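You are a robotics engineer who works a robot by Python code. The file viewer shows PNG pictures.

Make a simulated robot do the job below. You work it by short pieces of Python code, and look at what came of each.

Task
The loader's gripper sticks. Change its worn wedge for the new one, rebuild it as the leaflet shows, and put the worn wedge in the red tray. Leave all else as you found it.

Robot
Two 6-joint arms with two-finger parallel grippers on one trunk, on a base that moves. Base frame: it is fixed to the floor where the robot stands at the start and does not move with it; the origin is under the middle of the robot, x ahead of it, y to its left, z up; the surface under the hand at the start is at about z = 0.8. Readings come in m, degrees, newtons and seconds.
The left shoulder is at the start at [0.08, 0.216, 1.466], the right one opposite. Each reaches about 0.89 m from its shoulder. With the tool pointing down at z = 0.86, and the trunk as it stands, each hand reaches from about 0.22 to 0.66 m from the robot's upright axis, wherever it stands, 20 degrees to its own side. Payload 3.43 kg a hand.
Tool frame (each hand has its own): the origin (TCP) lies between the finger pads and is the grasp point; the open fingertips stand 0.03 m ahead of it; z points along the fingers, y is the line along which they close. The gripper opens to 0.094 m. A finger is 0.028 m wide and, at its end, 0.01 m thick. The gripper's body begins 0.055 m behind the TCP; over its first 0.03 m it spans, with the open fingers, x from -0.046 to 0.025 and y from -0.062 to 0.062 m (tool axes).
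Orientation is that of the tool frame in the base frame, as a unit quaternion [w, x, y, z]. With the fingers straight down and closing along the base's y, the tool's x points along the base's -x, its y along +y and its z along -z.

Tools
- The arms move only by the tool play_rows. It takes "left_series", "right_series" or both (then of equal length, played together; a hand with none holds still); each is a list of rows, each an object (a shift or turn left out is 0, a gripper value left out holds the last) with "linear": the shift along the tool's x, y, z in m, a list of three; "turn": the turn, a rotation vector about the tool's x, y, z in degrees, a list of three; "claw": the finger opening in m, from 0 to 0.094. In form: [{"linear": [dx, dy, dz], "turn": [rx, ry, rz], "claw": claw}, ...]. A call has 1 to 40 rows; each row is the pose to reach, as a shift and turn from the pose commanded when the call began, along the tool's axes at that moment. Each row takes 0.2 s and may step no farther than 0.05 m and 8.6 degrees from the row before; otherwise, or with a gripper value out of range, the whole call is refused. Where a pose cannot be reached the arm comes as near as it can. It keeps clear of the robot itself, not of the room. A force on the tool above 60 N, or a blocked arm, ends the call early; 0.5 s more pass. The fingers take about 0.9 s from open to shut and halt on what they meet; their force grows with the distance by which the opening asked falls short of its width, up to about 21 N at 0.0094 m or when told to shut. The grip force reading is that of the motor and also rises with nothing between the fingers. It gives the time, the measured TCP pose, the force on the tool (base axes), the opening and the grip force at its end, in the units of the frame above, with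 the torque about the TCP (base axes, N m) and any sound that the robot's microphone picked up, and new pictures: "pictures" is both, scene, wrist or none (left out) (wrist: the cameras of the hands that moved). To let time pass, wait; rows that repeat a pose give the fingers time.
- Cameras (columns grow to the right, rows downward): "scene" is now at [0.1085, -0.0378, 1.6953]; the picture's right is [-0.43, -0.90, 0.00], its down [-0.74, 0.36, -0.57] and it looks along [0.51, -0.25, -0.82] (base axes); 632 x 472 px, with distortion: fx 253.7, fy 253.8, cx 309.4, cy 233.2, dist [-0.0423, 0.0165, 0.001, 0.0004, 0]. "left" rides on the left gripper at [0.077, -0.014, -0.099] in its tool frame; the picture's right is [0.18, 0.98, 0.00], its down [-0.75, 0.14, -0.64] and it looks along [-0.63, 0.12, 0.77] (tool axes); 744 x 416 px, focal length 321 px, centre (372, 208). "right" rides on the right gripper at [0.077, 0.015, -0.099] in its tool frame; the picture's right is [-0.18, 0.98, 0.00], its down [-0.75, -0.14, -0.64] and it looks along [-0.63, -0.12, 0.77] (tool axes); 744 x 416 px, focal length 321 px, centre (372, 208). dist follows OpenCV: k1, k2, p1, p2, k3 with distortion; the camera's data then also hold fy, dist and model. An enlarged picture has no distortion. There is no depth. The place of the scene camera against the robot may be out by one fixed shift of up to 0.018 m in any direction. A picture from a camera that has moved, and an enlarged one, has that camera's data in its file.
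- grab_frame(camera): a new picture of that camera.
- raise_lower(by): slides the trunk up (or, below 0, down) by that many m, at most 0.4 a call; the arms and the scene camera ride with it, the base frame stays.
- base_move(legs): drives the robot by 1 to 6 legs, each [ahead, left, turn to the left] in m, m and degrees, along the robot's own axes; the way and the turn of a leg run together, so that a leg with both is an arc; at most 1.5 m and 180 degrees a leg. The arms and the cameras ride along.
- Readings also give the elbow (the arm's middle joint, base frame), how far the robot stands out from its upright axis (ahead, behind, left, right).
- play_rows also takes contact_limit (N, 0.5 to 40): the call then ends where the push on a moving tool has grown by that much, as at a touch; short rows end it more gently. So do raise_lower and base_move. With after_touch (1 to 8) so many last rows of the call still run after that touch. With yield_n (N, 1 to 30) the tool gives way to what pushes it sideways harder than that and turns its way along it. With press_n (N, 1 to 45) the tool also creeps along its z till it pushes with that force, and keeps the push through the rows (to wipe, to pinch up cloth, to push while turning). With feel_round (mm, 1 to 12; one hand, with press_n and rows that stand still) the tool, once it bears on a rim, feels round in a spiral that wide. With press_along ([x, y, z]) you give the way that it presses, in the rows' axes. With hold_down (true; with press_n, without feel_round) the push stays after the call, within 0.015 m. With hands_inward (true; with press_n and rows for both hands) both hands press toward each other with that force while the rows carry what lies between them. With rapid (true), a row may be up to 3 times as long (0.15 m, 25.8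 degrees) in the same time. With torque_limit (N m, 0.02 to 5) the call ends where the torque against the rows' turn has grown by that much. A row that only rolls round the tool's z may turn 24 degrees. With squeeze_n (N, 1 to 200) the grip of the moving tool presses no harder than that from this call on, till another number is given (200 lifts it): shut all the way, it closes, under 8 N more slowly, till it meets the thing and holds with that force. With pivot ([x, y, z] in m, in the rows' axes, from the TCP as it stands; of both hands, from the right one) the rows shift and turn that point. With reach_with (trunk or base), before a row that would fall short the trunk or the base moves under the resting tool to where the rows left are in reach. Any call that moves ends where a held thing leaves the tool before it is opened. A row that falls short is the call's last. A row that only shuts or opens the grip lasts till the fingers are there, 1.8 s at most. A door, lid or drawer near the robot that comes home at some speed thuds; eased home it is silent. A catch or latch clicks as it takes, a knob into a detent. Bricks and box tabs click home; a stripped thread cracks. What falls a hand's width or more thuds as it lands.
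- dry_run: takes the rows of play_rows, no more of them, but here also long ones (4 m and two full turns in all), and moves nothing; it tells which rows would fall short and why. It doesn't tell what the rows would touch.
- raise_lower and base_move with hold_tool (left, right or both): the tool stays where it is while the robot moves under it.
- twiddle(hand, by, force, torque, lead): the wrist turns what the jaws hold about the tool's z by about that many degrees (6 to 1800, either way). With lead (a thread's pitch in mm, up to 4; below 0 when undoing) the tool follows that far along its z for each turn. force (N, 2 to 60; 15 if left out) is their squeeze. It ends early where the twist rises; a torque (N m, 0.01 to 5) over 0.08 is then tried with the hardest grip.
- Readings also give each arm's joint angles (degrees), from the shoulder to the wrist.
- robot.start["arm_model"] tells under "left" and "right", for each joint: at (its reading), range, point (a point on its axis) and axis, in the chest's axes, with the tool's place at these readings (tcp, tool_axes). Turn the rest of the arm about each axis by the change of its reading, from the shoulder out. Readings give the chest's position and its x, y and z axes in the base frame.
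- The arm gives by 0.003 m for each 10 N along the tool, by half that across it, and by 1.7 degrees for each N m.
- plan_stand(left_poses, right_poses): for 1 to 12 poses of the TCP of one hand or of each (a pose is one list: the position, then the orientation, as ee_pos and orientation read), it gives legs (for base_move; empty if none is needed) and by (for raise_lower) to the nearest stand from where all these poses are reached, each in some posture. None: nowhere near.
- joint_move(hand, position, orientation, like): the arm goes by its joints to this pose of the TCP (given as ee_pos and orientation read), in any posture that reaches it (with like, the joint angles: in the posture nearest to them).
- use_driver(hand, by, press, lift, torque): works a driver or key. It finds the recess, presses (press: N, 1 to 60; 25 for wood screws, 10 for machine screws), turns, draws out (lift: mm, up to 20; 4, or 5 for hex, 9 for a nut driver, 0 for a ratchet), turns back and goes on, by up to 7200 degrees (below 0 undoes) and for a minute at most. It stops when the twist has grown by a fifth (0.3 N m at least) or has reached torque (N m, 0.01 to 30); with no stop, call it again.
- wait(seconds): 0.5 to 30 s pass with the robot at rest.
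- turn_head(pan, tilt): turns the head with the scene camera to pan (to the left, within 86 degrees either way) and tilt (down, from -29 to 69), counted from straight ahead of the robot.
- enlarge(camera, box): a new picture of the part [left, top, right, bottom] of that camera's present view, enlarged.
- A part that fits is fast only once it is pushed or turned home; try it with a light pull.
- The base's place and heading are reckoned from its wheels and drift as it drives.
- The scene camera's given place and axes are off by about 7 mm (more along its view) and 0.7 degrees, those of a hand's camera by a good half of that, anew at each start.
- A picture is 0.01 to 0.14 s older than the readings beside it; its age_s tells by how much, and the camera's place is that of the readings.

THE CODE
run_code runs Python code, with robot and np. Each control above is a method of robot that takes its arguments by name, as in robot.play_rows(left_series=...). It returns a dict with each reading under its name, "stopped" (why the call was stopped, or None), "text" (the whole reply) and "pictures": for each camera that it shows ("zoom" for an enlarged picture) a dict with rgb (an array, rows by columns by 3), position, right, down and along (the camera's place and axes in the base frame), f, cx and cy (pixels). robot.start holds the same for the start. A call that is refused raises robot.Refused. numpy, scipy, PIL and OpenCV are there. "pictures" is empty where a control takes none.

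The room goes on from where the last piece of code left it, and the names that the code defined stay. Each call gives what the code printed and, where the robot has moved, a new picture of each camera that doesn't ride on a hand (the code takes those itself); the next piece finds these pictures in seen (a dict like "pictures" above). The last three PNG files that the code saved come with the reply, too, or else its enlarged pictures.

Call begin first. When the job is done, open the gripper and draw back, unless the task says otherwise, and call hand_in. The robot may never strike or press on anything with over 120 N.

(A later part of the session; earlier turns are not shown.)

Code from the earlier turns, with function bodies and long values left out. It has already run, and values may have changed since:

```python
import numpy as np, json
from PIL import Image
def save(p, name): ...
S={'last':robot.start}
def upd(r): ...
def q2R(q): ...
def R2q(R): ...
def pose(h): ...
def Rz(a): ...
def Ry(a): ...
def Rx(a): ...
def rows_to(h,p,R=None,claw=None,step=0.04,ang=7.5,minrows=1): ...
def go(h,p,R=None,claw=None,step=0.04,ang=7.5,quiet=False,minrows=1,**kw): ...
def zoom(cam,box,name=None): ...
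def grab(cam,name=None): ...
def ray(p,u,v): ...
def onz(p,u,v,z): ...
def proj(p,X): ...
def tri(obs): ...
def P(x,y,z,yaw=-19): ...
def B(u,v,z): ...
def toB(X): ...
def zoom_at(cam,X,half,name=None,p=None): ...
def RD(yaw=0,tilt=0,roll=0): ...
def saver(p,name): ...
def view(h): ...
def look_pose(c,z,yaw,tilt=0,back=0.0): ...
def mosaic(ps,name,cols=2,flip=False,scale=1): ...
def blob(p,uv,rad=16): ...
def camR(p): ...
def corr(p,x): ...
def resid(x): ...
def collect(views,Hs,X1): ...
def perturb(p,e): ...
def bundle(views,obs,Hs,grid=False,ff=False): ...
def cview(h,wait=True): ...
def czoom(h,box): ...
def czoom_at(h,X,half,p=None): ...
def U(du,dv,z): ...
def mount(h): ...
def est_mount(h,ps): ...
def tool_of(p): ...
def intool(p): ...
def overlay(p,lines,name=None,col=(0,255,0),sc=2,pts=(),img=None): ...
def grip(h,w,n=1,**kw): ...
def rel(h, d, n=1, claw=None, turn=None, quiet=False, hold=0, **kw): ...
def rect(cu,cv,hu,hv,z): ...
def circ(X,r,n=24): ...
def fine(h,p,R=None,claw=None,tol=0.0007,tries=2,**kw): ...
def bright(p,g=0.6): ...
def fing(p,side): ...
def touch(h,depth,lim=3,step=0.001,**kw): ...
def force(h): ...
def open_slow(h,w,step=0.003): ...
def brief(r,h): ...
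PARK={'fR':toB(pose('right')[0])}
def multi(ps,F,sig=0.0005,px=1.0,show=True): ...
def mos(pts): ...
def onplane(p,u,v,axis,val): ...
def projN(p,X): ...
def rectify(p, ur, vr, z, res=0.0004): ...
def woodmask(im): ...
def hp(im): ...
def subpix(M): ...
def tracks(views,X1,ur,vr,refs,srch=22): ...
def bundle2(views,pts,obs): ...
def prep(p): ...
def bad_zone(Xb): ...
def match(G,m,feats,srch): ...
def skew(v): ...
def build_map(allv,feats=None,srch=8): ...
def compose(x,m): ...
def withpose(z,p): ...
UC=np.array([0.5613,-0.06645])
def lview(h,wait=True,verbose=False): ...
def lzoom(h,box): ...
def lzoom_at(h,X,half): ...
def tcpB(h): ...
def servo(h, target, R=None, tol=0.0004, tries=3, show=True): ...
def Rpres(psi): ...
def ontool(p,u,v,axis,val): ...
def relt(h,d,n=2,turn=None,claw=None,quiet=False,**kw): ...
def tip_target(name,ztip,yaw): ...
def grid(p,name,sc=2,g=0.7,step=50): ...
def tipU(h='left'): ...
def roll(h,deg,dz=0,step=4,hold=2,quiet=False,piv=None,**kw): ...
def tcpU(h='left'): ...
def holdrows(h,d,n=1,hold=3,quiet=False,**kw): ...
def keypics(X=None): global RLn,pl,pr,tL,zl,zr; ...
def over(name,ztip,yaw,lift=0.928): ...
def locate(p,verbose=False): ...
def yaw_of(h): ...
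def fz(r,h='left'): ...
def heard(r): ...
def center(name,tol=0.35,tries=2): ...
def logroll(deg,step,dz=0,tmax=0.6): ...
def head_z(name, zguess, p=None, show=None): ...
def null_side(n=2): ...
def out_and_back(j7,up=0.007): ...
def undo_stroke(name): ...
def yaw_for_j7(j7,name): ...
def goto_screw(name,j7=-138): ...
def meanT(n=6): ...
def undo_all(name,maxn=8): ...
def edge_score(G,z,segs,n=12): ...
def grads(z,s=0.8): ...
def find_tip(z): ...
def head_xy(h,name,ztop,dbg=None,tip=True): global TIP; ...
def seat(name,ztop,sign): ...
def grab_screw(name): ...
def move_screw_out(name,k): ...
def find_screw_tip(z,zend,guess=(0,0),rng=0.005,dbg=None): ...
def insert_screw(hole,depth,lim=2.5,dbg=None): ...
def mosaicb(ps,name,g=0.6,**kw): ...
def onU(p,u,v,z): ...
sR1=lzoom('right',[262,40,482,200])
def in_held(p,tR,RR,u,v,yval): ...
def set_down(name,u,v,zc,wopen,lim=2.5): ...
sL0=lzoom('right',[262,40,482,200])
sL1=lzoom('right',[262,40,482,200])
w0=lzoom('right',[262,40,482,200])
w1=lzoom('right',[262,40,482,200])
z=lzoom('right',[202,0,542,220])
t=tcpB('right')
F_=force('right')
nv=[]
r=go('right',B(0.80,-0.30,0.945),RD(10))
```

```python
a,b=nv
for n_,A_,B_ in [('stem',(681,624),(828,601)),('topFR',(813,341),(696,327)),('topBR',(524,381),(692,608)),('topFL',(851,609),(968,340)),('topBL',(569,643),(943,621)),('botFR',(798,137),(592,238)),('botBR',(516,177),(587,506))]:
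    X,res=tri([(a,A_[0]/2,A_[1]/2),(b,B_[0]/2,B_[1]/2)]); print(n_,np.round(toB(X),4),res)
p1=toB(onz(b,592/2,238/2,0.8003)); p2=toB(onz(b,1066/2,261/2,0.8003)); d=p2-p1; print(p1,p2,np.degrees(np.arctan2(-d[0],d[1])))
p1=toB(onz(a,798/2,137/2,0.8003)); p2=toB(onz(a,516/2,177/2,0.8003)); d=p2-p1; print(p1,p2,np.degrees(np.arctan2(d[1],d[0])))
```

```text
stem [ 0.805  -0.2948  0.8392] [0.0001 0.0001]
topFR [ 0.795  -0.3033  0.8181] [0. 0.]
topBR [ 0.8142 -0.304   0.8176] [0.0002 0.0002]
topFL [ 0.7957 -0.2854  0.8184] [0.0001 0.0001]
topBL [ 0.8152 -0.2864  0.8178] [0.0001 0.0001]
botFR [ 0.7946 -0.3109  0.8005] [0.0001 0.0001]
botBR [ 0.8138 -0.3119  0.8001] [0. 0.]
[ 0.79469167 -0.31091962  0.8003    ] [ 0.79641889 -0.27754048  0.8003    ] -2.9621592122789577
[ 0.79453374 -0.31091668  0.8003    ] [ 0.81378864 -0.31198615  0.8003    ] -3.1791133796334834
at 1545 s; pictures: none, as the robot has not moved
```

```python
RW=RD(86.95)
go('right',B(0.805,-0.2948,0.945),RW,claw=0.024)
r=upd(robot.raise_lower(by=-0.06)); brief(r,'right'); brief(r,'left')
servo('right',[0.805,-0.2948,0.875],RW,tries=2)
servo('right',[0.805,-0.2948,0.8555],RW,tol=0.0004,tries=4)
a=lzoom('right',[262,40,482,200])
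grip('right',0.0,2); force('right')
lview('right',False); b=lzoom('right',[262,40,482,200]); print(tcpB('right'))
rel('right',[0,0,0.03],n=6)
lview('right'); c_=lzoom('right',[262,40,482,200])
mosaicb([a,b,c_,w1],'a.png')
```

```text
right t 1547.4 B [0.8077, -0.2962, 0.9453] ypr [86.9, -0.4, -0.3] F [0.4, -0.3, -1.1] T [0.02, 0.02, 0.02] w 0.0238 gf 0.2 
right t 1548.7 B [0.8057, -0.2957, 0.8868] ypr [86.7, -0.4, -0.3] F [-0.2, 0.5, -0.2] T [-0.02, -0.01, 0.01] w 0.0238 gf 0.1 
left t 1548.7 B [0.5292, 0.4383, 1.0377] ypr [10.3, -74.9, 0.0] F [0.5, -0.5, -0.6] T [-0.01, 0.05, -0.01] w 0.0046 gf 20.6 
right servo at [ 0.8046 -0.2946  0.8748] err mm [ 0.39 -0.24  0.22] turn [ 0.11  0.04 -0.25] k 2 n 17
right servo at [ 0.8051 -0.2956  0.8555] err mm [-0.07  0.78 -0.03] turn [-0.44  0.17  0.34] k 4 n 15
right t 1557.7 B [0.8056, -0.295, 0.8551] ypr [87.2, -0.4, -0.2] F [0.1, 0.2, 0.0] T [-0.0, -0.02, 0.0] w 0.0111 gf 21.1 
right t 1558.2 B [0.8056, -0.295, 0.8551] ypr [87.2, -0.4, -0.2] F [0.3, -0.3, 0.1] T [-0.01, -0.05, 0.0] w 0.0111 gf 21.2 
[ 0.8054934  -0.29538008  0.85585981]
right t 1559.9 B [0.8049, -0.2928, 0.886] ypr [87.2, -0.3, -0.1] F [0.2, 0.3, -0.6] T [-0.02, -0.04, 0.0] w 0.0111 gf 21.5
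at 1560 s; pictures: scene, a.png
```

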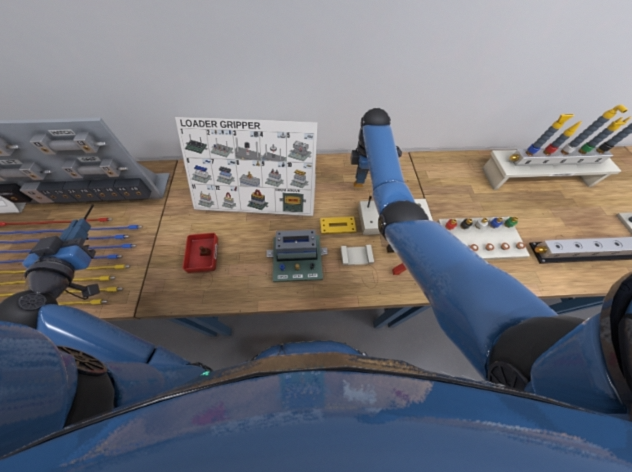

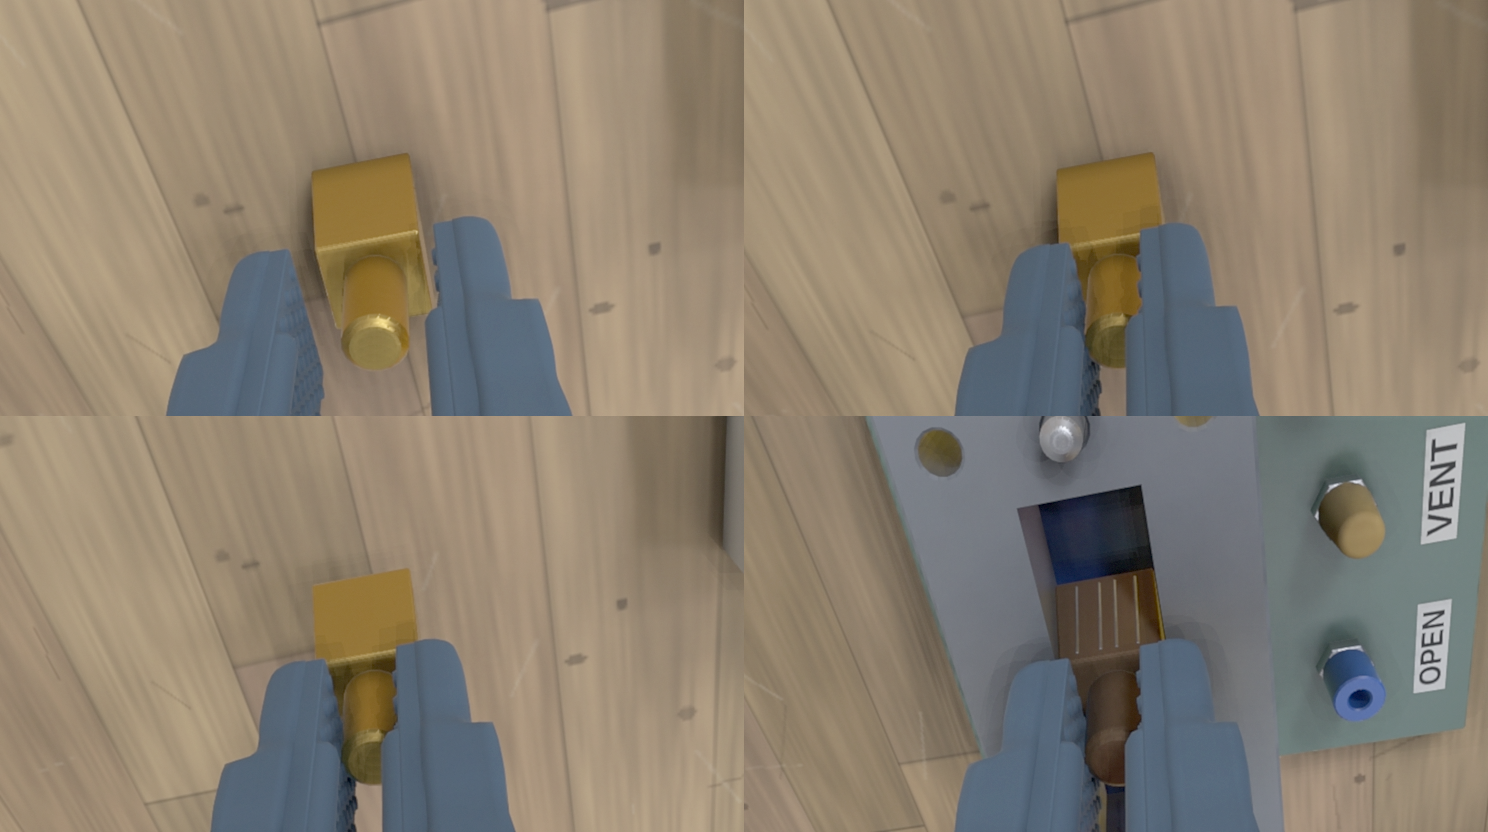

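```python
r=upd(robot.raise_lower(by=0.15)); brief(r,'right'); print(r['chest position'])
go('right',B(0.63,-0.25,1.0),RD(90),step=0.025,quiet=True)
go('right',U(0,0,0.985),RD(90),step=0.025)
go('left',B(0.50,0.30,1.02),RD(-20,40),step=0.03,quiet=True)
go('left',B(0.56,0.15,0.98),RD(-65,30),step=0.03)
servo('right',toB(U(0,0,0.965)),RD(90),tries=2)
servo('right',toB(U(0,0,0.9525)),RD(90),tol=0.0003,tries=4)
z=lzoom('right',[262,40,482,200])
overlay(z,[rect(0,0,0.0102,0.0378,0.8942)],'a.png')
print(ontool(z,313,169,2,0.0552),ontool(z,409,153,2,0.0552))
lview('left',False); b=lzoom_at('left',U(0,0,0.90),62); saver(b,'b.png')
```

```text
right t 1562.8 B [0.8041, -0.2948, 1.0344] ypr [87.2, -0.3, -0.1] F [0.1, -0.1, -1.4] T [-0.01, -0.01, 0.03] w 0.0111 gf 21.3 
[0.0781, -0.1165, 1.4545]
right t 1567.0 B [0.5623, -0.0668, 0.9863] ypr [89.9, 0.1, 0.1] F [0.4, 0.6, -1.8] T [-0.01, -0.01, 0.01] w 0.0111 gf 21.5 
left t 1571.1 B [0.5581, 0.1514, 0.9784] ypr [-65.0, -29.9, -0.0] F [1.4, 0.4, -0.5] T [0.0, -0.01, 0.0] w 0.0046 gf 20.9 
right servo at [ 0.5621 -0.0665  0.965 ] err mm [-0.82  0.06 -0.05] turn [-0.37 -0.09  0.17] k 2 n 36
right servo at [ 0.5619 -0.0662  0.9524] err mm [-0.56 -0.21  0.08] turn [-0.16 -0.19  0.26] k 4 n 37
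[ 0.01663187 -0.00928688  0.0552    ] [0.01632715 0.00971161 0.0552    ]
at 1580 s; pictures: scene, a.png, b.png
```

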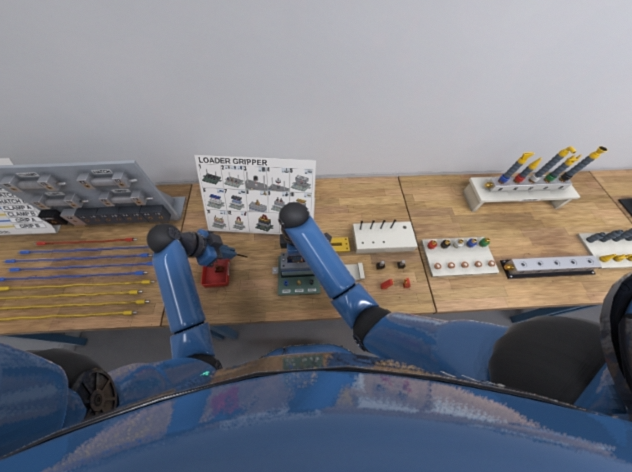

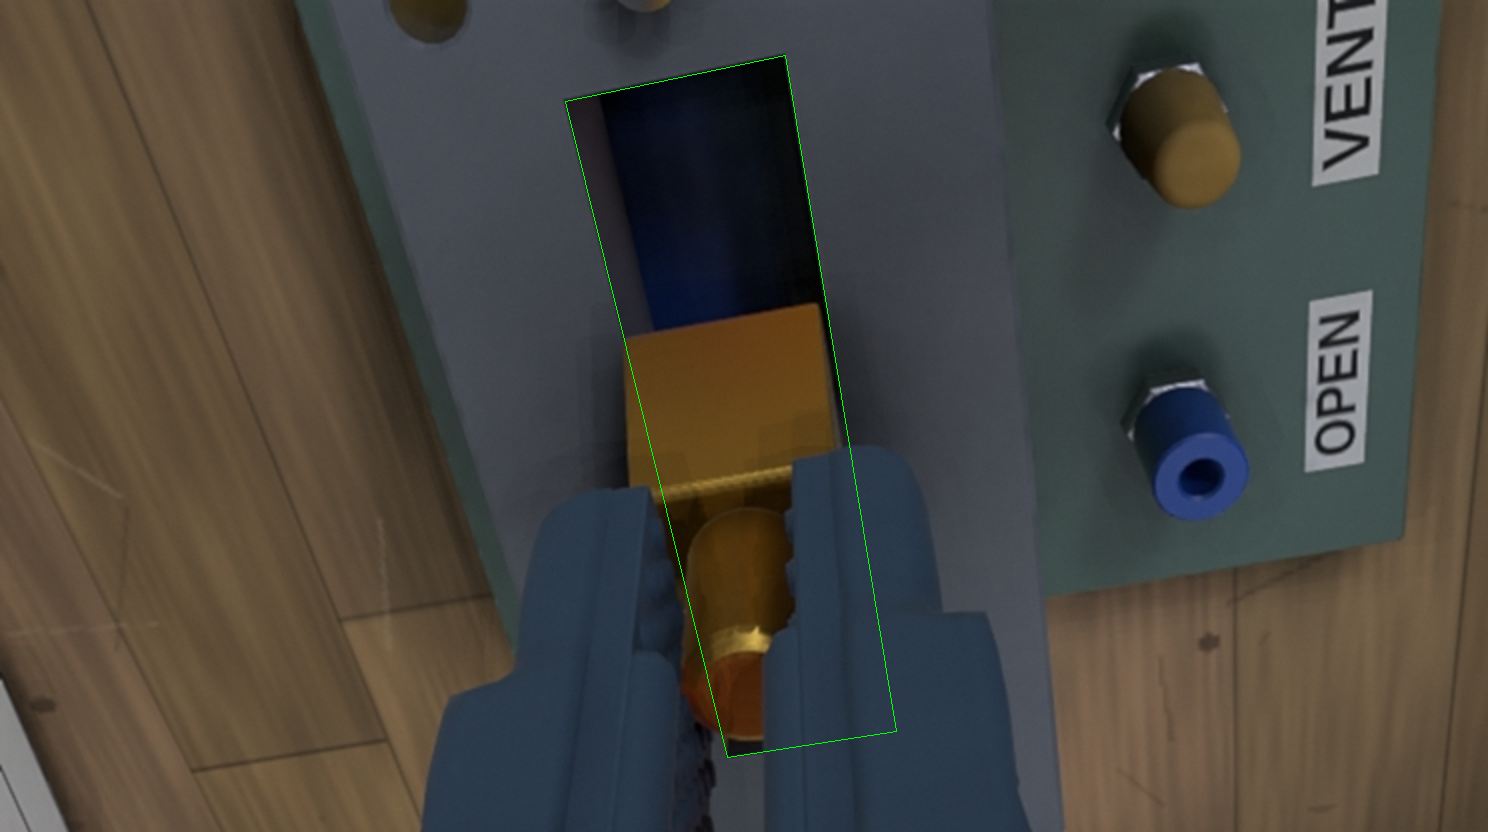

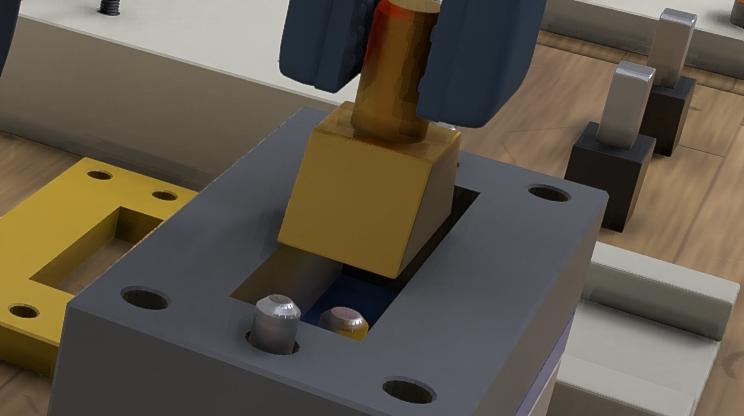

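```python
rel('right',[-0.0003,0,0],n=1,hold=1,quiet=True)
r=touch('right',0.010,2.5); lview('right'); print(tcpB('right')-[*UC,0])
if not r['stopped']:
    servo('right',toB(U(0.0001,-0.0001,0.940)),None,tol=0.0005,tries=2)
    r=touch('right',0.020,3); lview('right'); print(tcpB('right')-[*UC,0]); force('right')
z=lzoom('right',[262,40,482,200]); mosaicb([z,w0],'a.png')
```

```text
right t 1582.4 B [0.5627, -0.0655, 0.9424] ypr [89.9, 0.0, 0.2] F [-0.8, 1.0, -0.7] T [-0.01, 0.03, 0.01] w 0.0111 gf 21.1 
[8.25070468e-04 1.52603252e-05 9.42558742e-01]
right servo at [ 0.5614 -0.0664  0.9399] err mm [ 0.02 -0.14  0.1 ] turn [0. 0. 0.] k 2 n 35
right t 1589.1 B [0.5613, -0.0657, 0.9267] ypr [89.9, -0.1, 0.1] F [0.8, -0.6, -1.9] T [-0.01, -0.04, 0.01] w 0.0111 gf 21.5 STOP stopped in row 15 (right hand): the force on the tool changed by as much as was asked; the commanded pose now 
[-7.24719136e-05  8.36127421e-06  9.27346794e-01]
right t 1590.1 B [0.5613, -0.0656, 0.927] ypr [89.9, 0.0, 0.2] F [0.3, 0.2, -0.7] T [0.0, -0.01, 0.0] w 0.0111 gf 20.6
at 1590 s; pictures: scene, a.png
```

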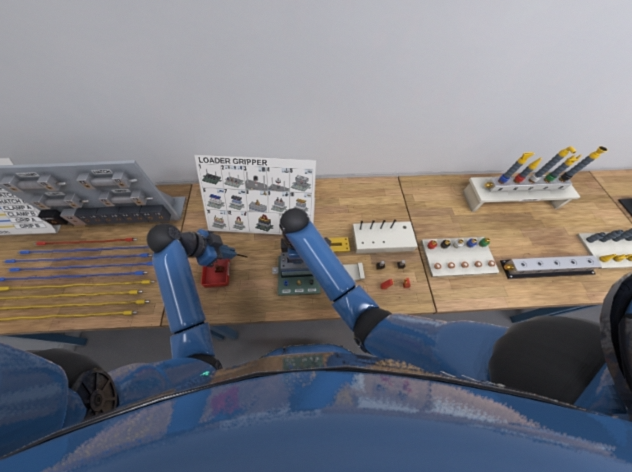

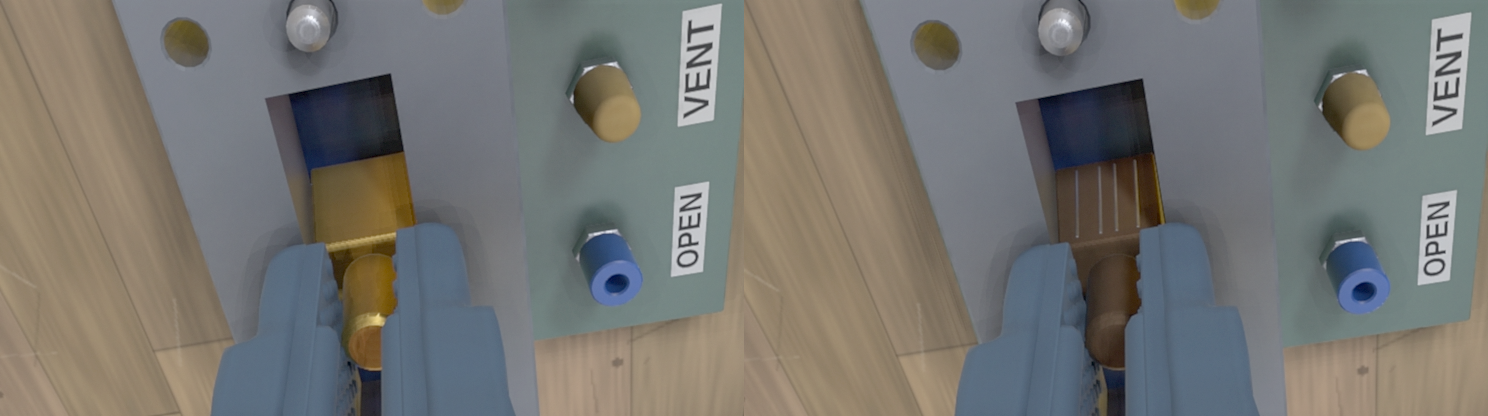

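```python
for k in range(6):
    r=rel('right',[0,0,-0.0007],hold=3); lview('right',False); print(np.round((tcpB('right')-[*UC,0])*1000,1))
    if fz(r,'right')[2]>4: break
z=lzoom('right',[262,40,482,200]); mosaicb([z,w0],'a.png')
```

```text
right t 1591.0 B [0.5605, -0.0654, 0.9268] ypr [89.9, 0.0, 0.2] F [0.1, -0.3, -0.8] T [-0.01, 0.02, 0.02] w 0.0111 gf 21.0 
[-3.000e-01  1.000e-01  9.266e+02]
right t 1591.9 B [0.5608, -0.0653, 0.9263] ypr [89.9, 0.0, 0.2] F [0.1, 0.0, -0.8] T [0.01, 0.03, 0.0] w 0.0111 gf 20.9 
[0.000e+00 1.000e-01 9.261e+02]
right t 1592.8 B [0.5617, -0.0657, 0.9254] ypr [89.9, 0.0, 0.2] F [-0.8, -0.3, 0.8] T [0.02, 0.02, 0.0] w 0.0111 gf 20.4 
[1.00e-01 1.00e-01 9.26e+02]
right t 1593.7 B [0.5617, -0.0657, 0.9254] ypr [89.9, -0.2, 0.0] F [-0.3, -0.7, 3.2] T [0.03, 0.03, 0.01] w 0.0111 gf 20.8 
[1.00e-01 1.00e-01 9.26e+02]
right t 1594.6 B [0.5618, -0.0656, 0.9254] ypr [89.9, -0.2, 0.0] F [-1.0, -1.0, 5.1] T [0.02, 0.02, -0.04] w 0.0111 gf 21.1 
[1.00e-01 2.00e-01 9.26e+02]
at 1595 s; pictures: scene, a.png
```

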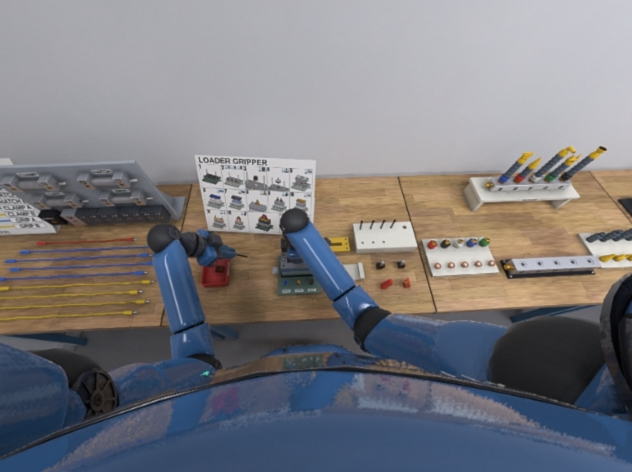

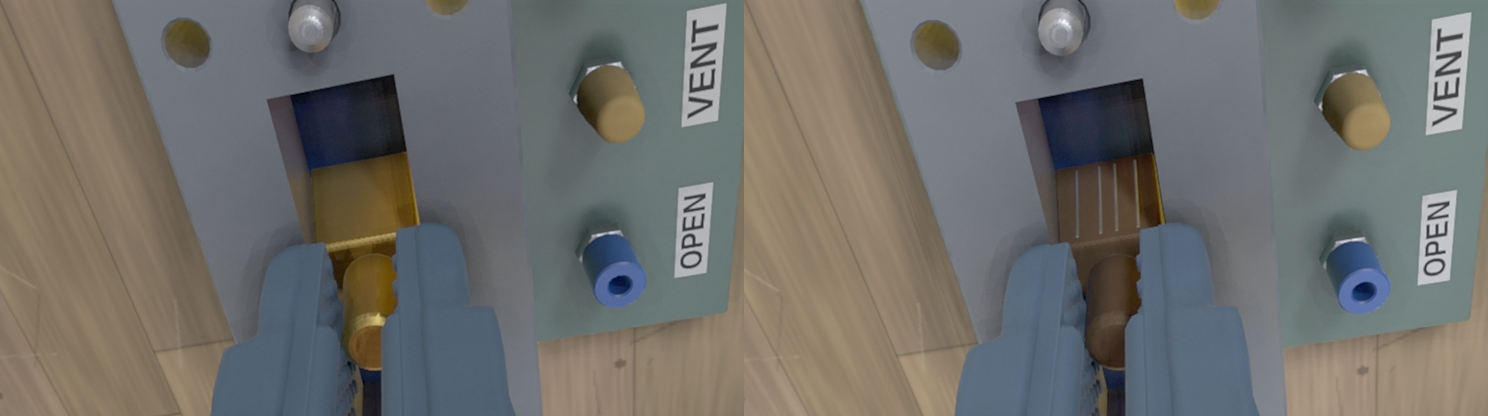

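```python
rel('right',[0,0,0.0012],hold=2)
open_slow('right',0.022)
rel('right',[0,0,0.045],n=6,quiet=True); lview('right'); wnew=lzoom_at('right',U(0,0,0.885),100)
def regrip(name,zup=0.02):
    P_=PARK[name]
    go('right',B(P_[0],P_[1],0.975),RD(90),step=0.035,quiet=True)
    go('right',B(P_[0],P_[1],P_[2]+zup+0.015),RD(90),step=0.03,quiet=True)
    servo('right',P_+[0,0,zup],RD(90),tries=1,show=False)
    servo('right',P_,RD(90),tol=0.0004,tries=4)
    grip('right',0.0,2); force('right'); lview('right',False); print(tcpB('right')-P_)
regrip('sL',0.03)
rel('right',[0,0,0.03],n=5,quiet=True); lview('right'); a=lzoom('right',[262,40,482,200])
mosaicb([a,sL1,wnew],'a.png')
```

```text
right t 1595.3 B [0.5614, -0.0655, 0.9254] ypr [89.6, -0.3, -0.0] F [0.8, -1.0, 3.0] T [0.05, -0.02, 0.0] w 0.0111 gf 20.5 
right t 1596.7 B [0.5606, -0.0652, 0.9243] ypr [90.2, -0.2, 0.0] F [0.1, 0.0, 0.8] T [-0.03, 0.01, -0.02] w 0.021 gf 0.1 
right servo at [ 0.5567 -0.3691  0.8582] err mm [-0.2  -0.25 -0.26] turn [ 0.08  0.22 -0.09] k 4 n 18
right t 1610.8 B [0.5576, -0.3675, 0.8578] ypr [90.0, 0.0, -0.3] F [0.0, 0.0, 0.1] T [0.03, -0.01, -0.02] w 0.0093 gf 20.9 
right t 1611.3 B [0.5576, -0.3675, 0.8578] ypr [90.0, 0.0, -0.3] F [0.3, -0.4, 0.1] T [0.0, 0.0, -0.01] w 0.0093 gf 21.4 
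[ 0.00035519  0.00028045 -0.00011468]
at 1613 s; pictures: scene, a.png
```

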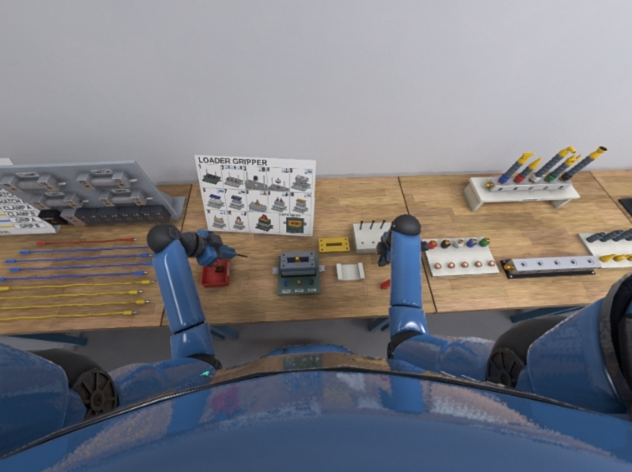

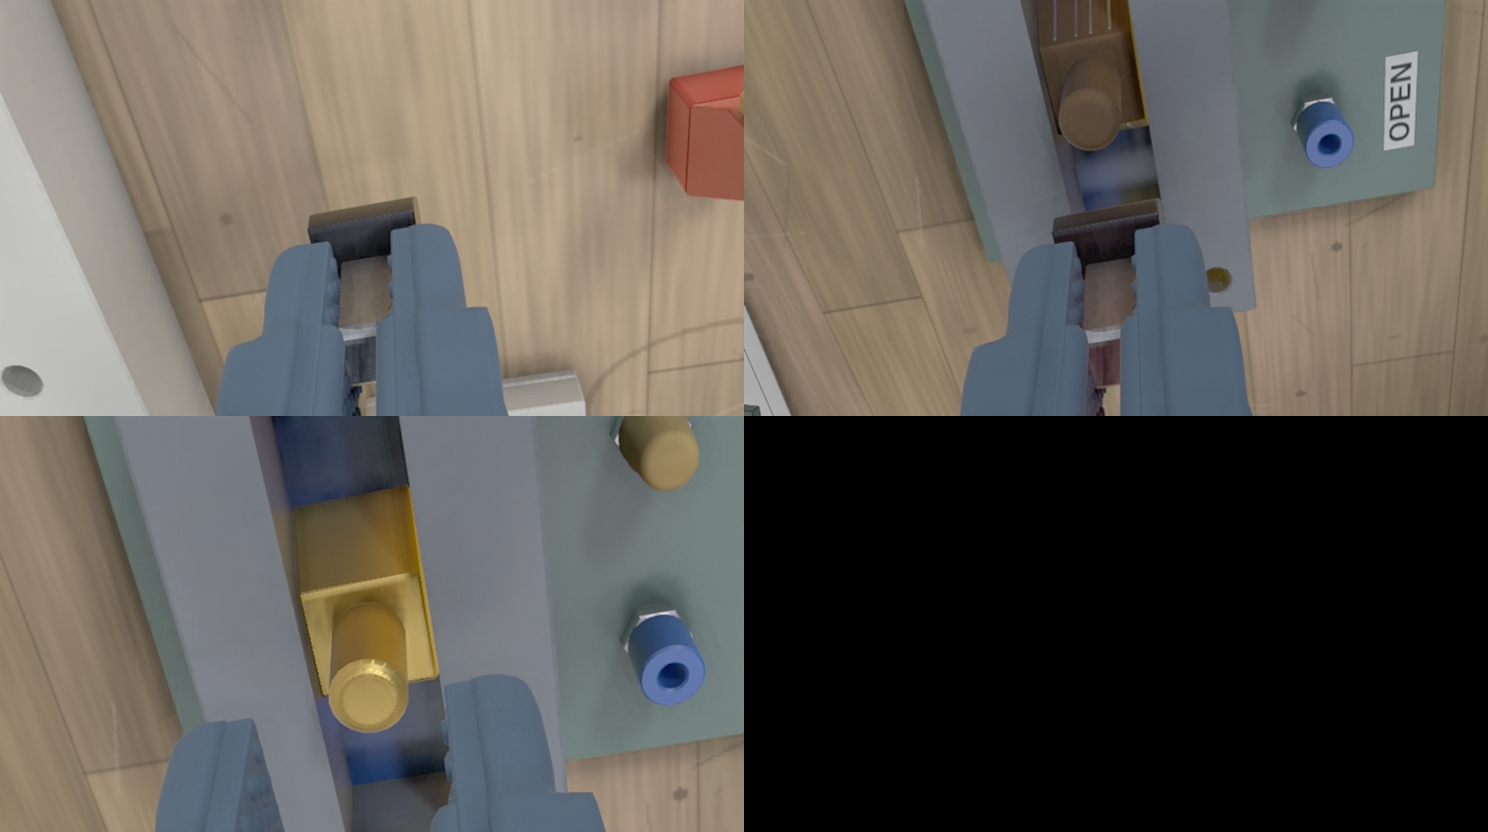

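```python
def tU(h='right'): return np.round((tcpB(h)-[*UC,0])*1000,1)
go('right',B(0.555,-0.36,0.985),RD(90),step=0.03,quiet=True)
go('right',U(0,0.0237,0.985),RD(90),step=0.03,quiet=True)
servo('right',toB(U(0,0.0237,0.968)),RD(90),tries=2)
servo('right',toB(U(0,0.0237,0.955)),RD(90),tol=0.0003,tries=4)
z=lzoom('right',[262,40,482,200]); lview('left',False); b=lzoom_at('left',U(0,0.02,0.90),62)
r=touch('right',0.012,2.5); lview('right'); print(tU())
if not r['stopped']:
    servo('right',toB(U(0,0.0243,0.938)),None,tol=0.0005,tries=2)
    r=touch('right',0.016,3); lview('right'); print(tU())
z2=lzoom('right',[262,40,482,200]); mosaic([bright(z),bright(b)[::-1,::-1],bright(z2),bright(sL0)],'a.png')
```

```text
right servo at [ 0.5613 -0.0427  0.9684] err mm [ 0.03 -0.02 -0.36] turn [ 0.07 -0.12 -0.09] k 1 n 38
right servo at [ 0.5615 -0.0423  0.955 ] err mm [-0.25 -0.47  0.05] turn [0.1  0.23 0.41] k 4 n 39
right t 1625.9 B [0.5634, -0.04, 0.9518] ypr [89.6, 0.2, -0.3] F [-0.1, -0.0, -1.1] T [-0.03, -0.0, -0.01] w 0.0093 gf 20.4 STOP stopped in row 5 (right hand): the force on the tool changed by as much as was asked; the commanded pose now l
[2.000e-01 2.380e+01 9.518e+02]
at 1626 s; pictures: scene, a.png
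```

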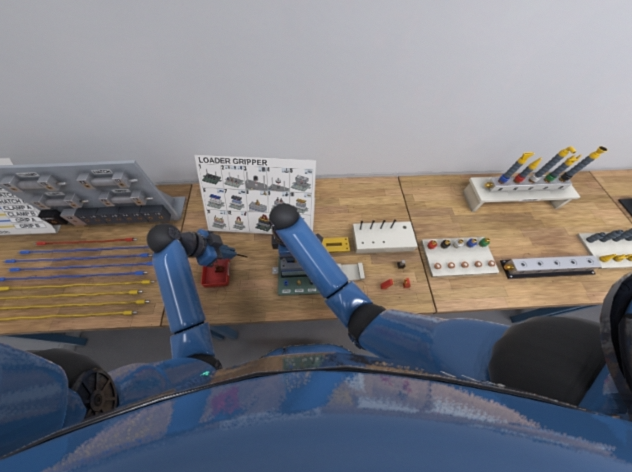

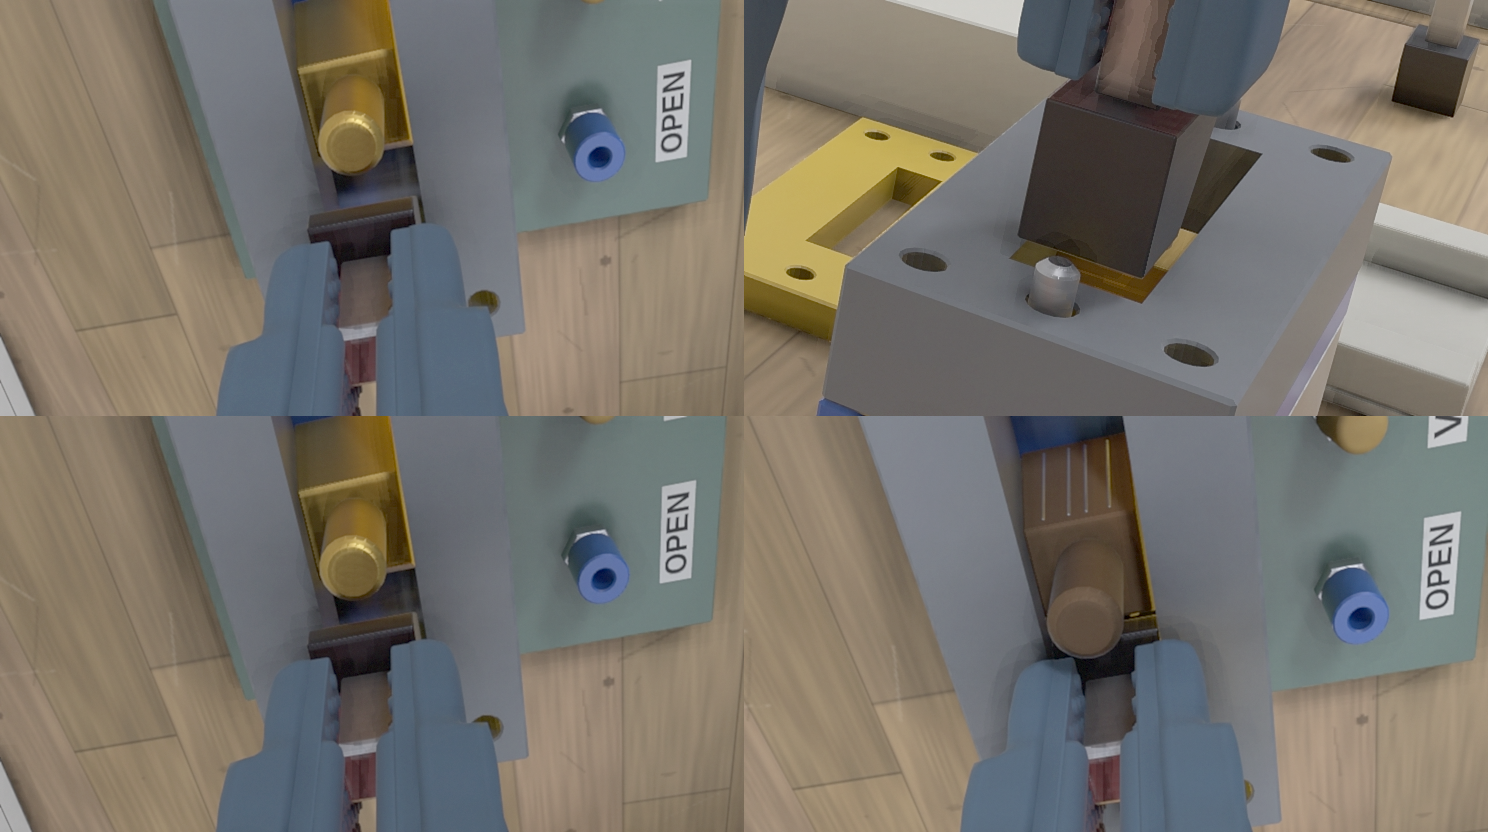

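```python
def fl(x,y): return (743-(x-744), 415-y)
for n_,pt,z_ in [('sl back',(1019,237),0.8975),('sl front',(1142,277),0.8975),('pocket back',(1010,258),0.8942),('pocket front',(1143,303),0.8942)]:
    print(n_,onU(b,*fl(*pt),z_))
lview('left',False); b2=lzoom_at('left',U(0,0.03,0.897),40); 
Image.fromarray(bright(b2,0.6)).resize((1488,832),Image.BICUBIC).save('a.png')
z3=lzoom('right',[332,90,412,140]); Image.fromarray(bright(z3,0.5)).resize((1488,832),Image.BICUBIC).save('b.png')
```

```text
sl back [  9.6  37.  897.5]
sl front [ -9.3  36.5 897.5]
pocket back [  9.9  38.2 894.2]
pocket front [-10.5  38.  894.2]
at 1626 s; pictures: a.png, b.png
```

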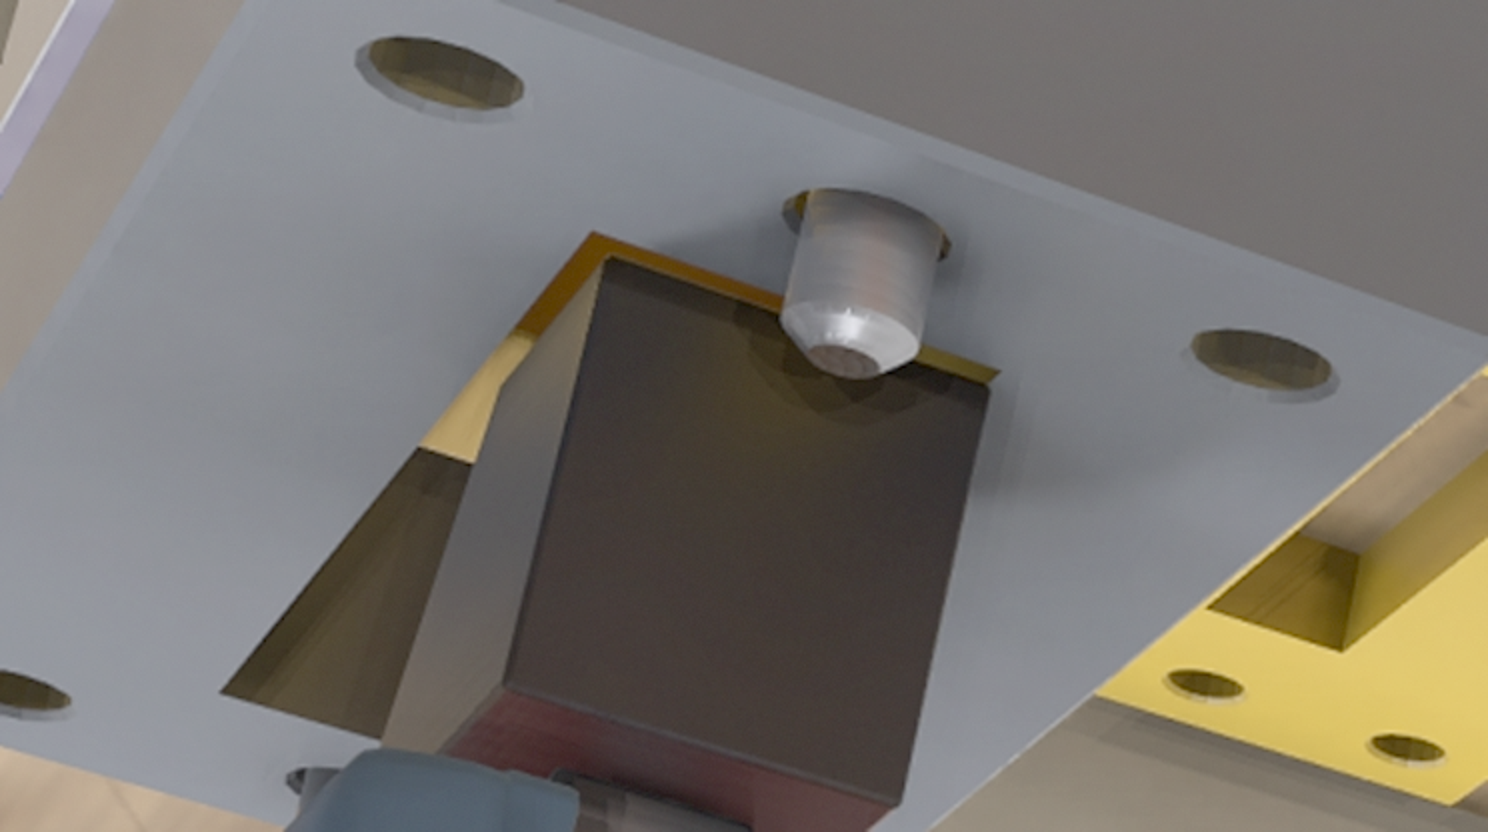

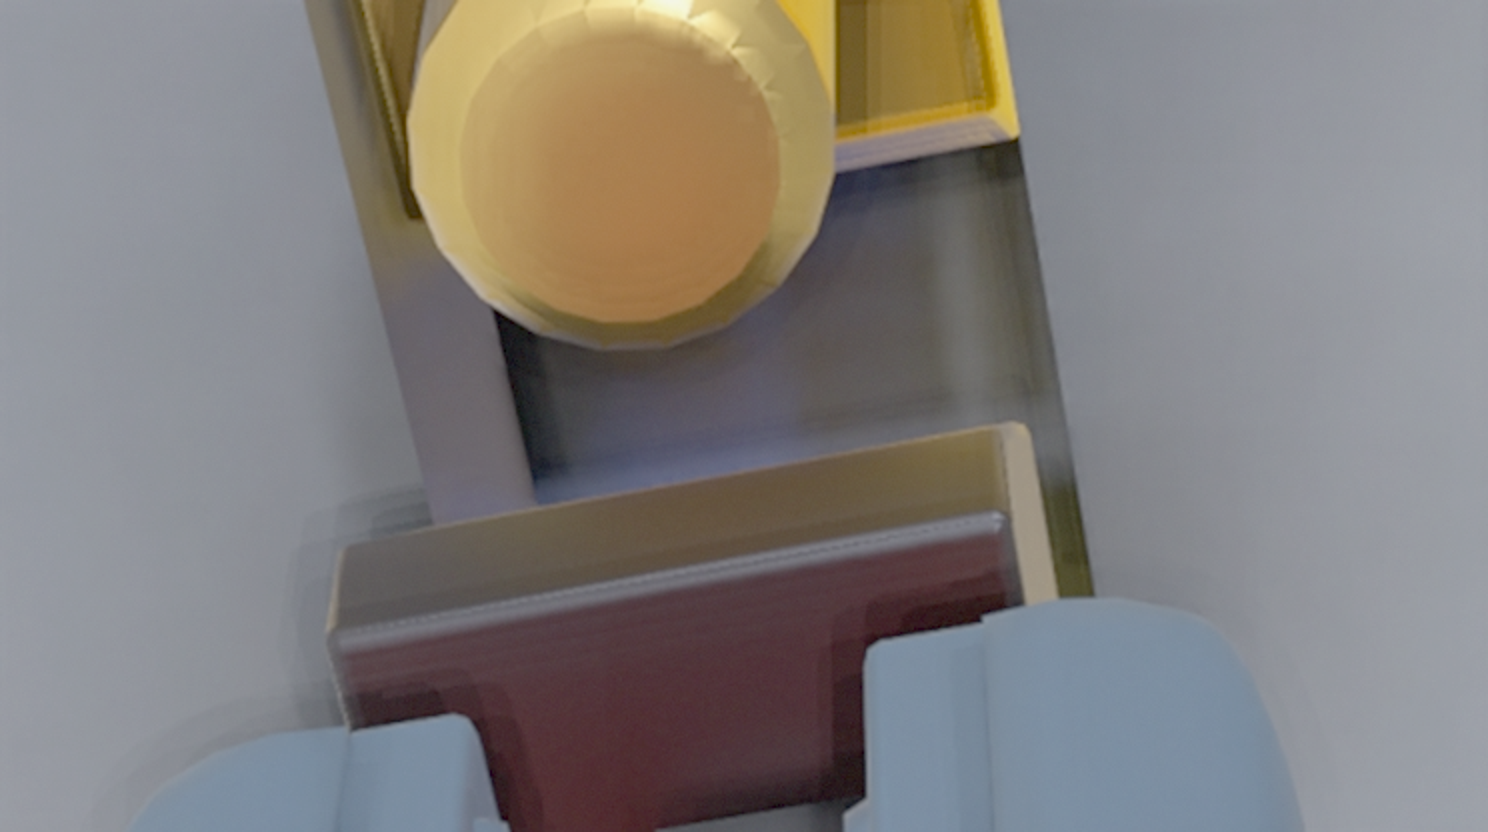

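```python
rel('right',[0,0,0.001],hold=1,quiet=True)
servo('right',toB(U(-0.0004,0.0237,0.953)),None,tol=0.0003,tries=4)
r=touch('right',0.012,2.5); lview('right'); print(tU())
if not r['stopped']:
    servo('right',toB(U(-0.0004,0.0243,0.938)),None,tol=0.0005,tries=2)
    r=touch('right',0.016,3); lview('right'); print(tU())
    for k in range(5):
        r=rel('right',[0,0,-0.0007],hold=3); lview('right',False); print(tU())
        if fz(r,'right')[2]>2: break
z2=lzoom('right',[262,40,482,200]); mosaic([bright(z2),bright(sL0)],'a.png')
```

```text
right servo at [ 0.5607 -0.0429  0.9526] err mm [0.15 0.2  0.37] turn [0. 0. 0.] k 4 n 38
right t 1634.8 B [0.5606, -0.0435, 0.9408] ypr [89.6, 0.1, -0.3] F [-0.5, 0.1, -2.0] T [-0.01, -0.01, -0.02] w 0.0093 gf 21.2 
[ -0.   23.  940.6]
right servo at [ 0.5606 -0.0423  0.9376] err mm [0.32 0.18 0.42] turn [0. 0. 0.] k 1 n 36
right t 1639.9 B [0.5608, -0.0418, 0.9284] ypr [89.6, 0.3, -0.4] F [2.1, -0.4, -1.0] T [-0.0, -0.09, 0.01] w 0.0093 gf 20.7 STOP stopped in row 12 (right hand): the force on the tool changed by as much as was asked; the commanded pose now 
[-7.00e-01  2.50e+01  9.28e+02]
right t 1641.3 B [0.561, -0.0418, 0.9283] ypr [89.6, 0.2, -0.3] F [0.5, -0.0, 1.3] T [-0.0, 0.03, -0.01] w 0.0093 gf 20.6 
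[-9.000e-01  2.490e+01  9.278e+02]
right t 1642.2 B [0.561, -0.0418, 0.9282] ypr [89.6, 0.1, -0.2] F [-0.3, -0.1, 3.3] T [-0.0, 0.04, -0.01] w 0.0093 gf 20.8 
[-9.000e-01  2.490e+01  9.278e+02]
at 1642 s; pictures: scene, a.png
```

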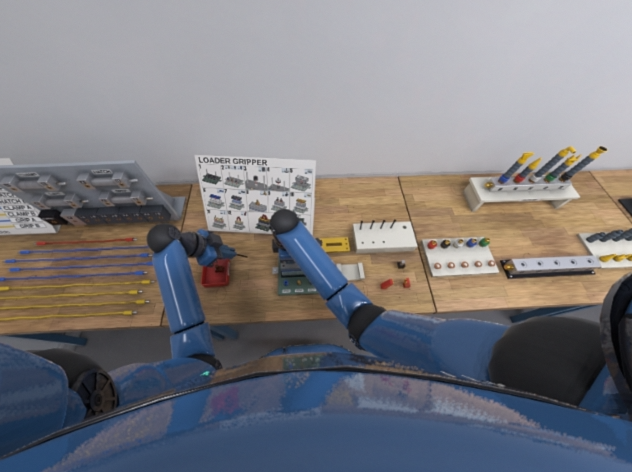

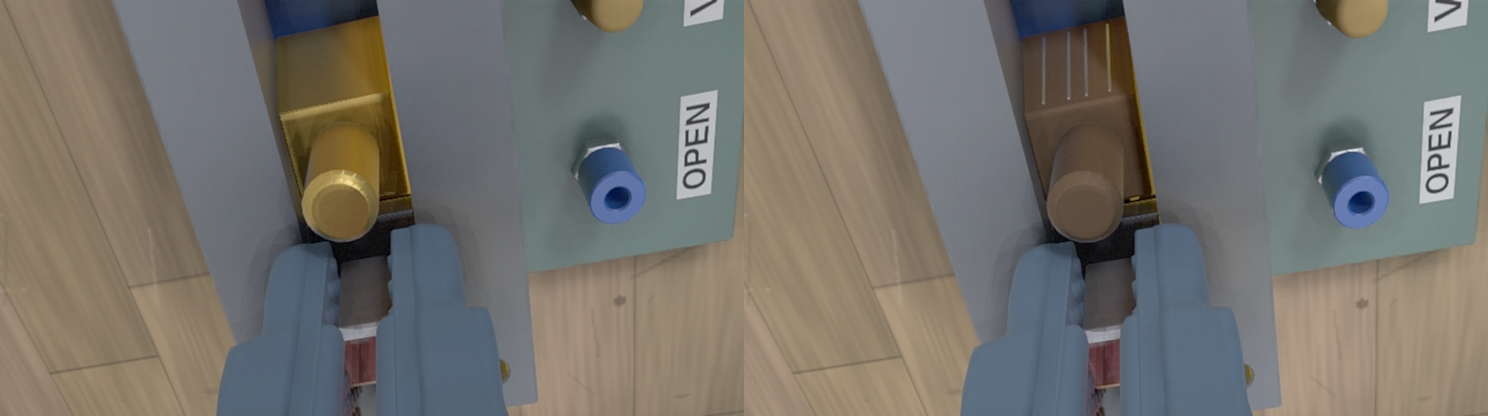

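```python
rel('right',[0,0,0.0008],hold=1,quiet=True)
r=rel('right',[0.0003,-0.0009,0],n=2,hold=3); lview('right',False); print(tU())
open_slow('right',0.022)
rel('right',[0,0,0.045],n=6,quiet=True)
regrip('sR',0.03)
rel('right',[0,0,0.03],n=5,quiet=True); lview('right'); a=lzoom('right',[262,40,482,200])
mosaicb([a,sR1],'a.png')
```

```text
right t 1643.8 B [0.5605, -0.041, 0.9267] ypr [89.6, 0.2, -0.3] F [-0.0, 0.8, 0.8] T [0.05, 0.03, 0.03] w 0.0093 gf 21.6 
[-3.000e-01  2.430e+01  9.279e+02]
right t 1646.1 B [0.5602, -0.0415, 0.9262] ypr [89.6, 0.1, -0.2] F [-0.1, -0.0, 0.2] T [0.02, 0.02, 0.0] w 0.0223 gf 0.1 
right servo at [ 0.5544 -0.4451  0.8571] err mm [0.67 0.55 0.46] turn [ 0.13 -0.14 -0.2 ] k 4 n 6
right t 1660.3 B [0.5542, -0.4438, 0.8572] ypr [89.6, 0.1, 0.1] F [-0.1, 0.0, 0.1] T [-0.02, 0.02, -0.02] w 0.0092 gf 20.8 
right t 1660.8 B [0.5542, -0.4438, 0.8572] ypr [89.6, 0.1, 0.1] F [-0.2, -0.0, -0.4] T [-0.0, -0.05, -0.05] w 0.0092 gf 20.4 
[-0.00043329 -0.00035199 -0.00100147]
at 1663 s; pictures: scene, a.png
```

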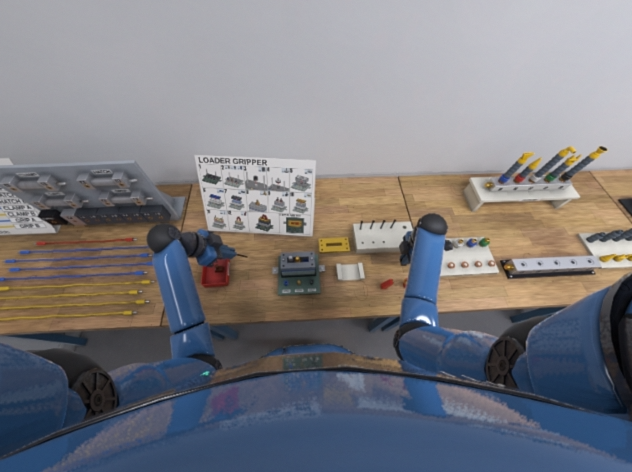

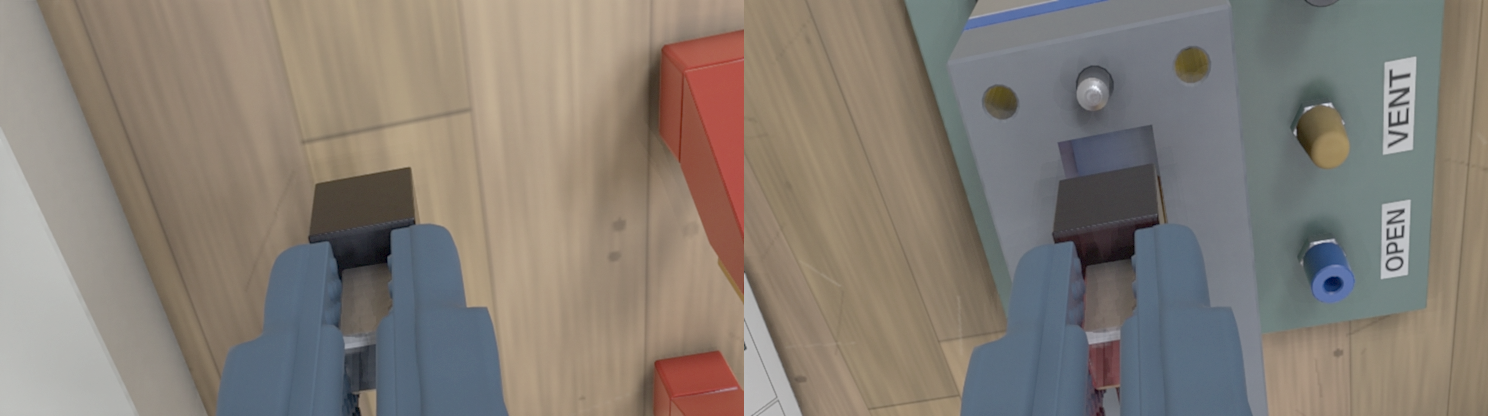

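```python
print(ontool(a,315,183,2,0.0565),ontool(a,411.5,168,2,0.0565))
go('right',B(0.555,-0.40,0.985),RD(90),step=0.03,quiet=True)
go('right',U(0,-0.0235,0.985),RD(90),step=0.03,quiet=True)
servo('right',toB(U(-0.0002,-0.0235,0.968)),RD(90),tries=2)
servo('right',toB(U(-0.0002,-0.0235,0.9535)),RD(90),tol=0.0003,tries=4)
z3=lzoom('right',[322,65,422,125]); overlay(z3,[rect(0,0,0.0102,0.0378,0.8942)],'a.png')
```

```text
[ 0.01323414 -0.00975684  0.0565    ] [0.01274476 0.00968369 0.0565    ]
right servo at [ 0.5607 -0.0892  0.968 ] err mm [ 0.38 -0.71 -0.01] turn [0.04 0.33 0.35] k 2 n 33
right servo at [ 0.561  -0.0896  0.9538] err mm [ 0.06 -0.31 -0.28] turn [-0.05  0.35 -0.09] k 4 n 32
at 1675 s; pictures: scene, a.png
```

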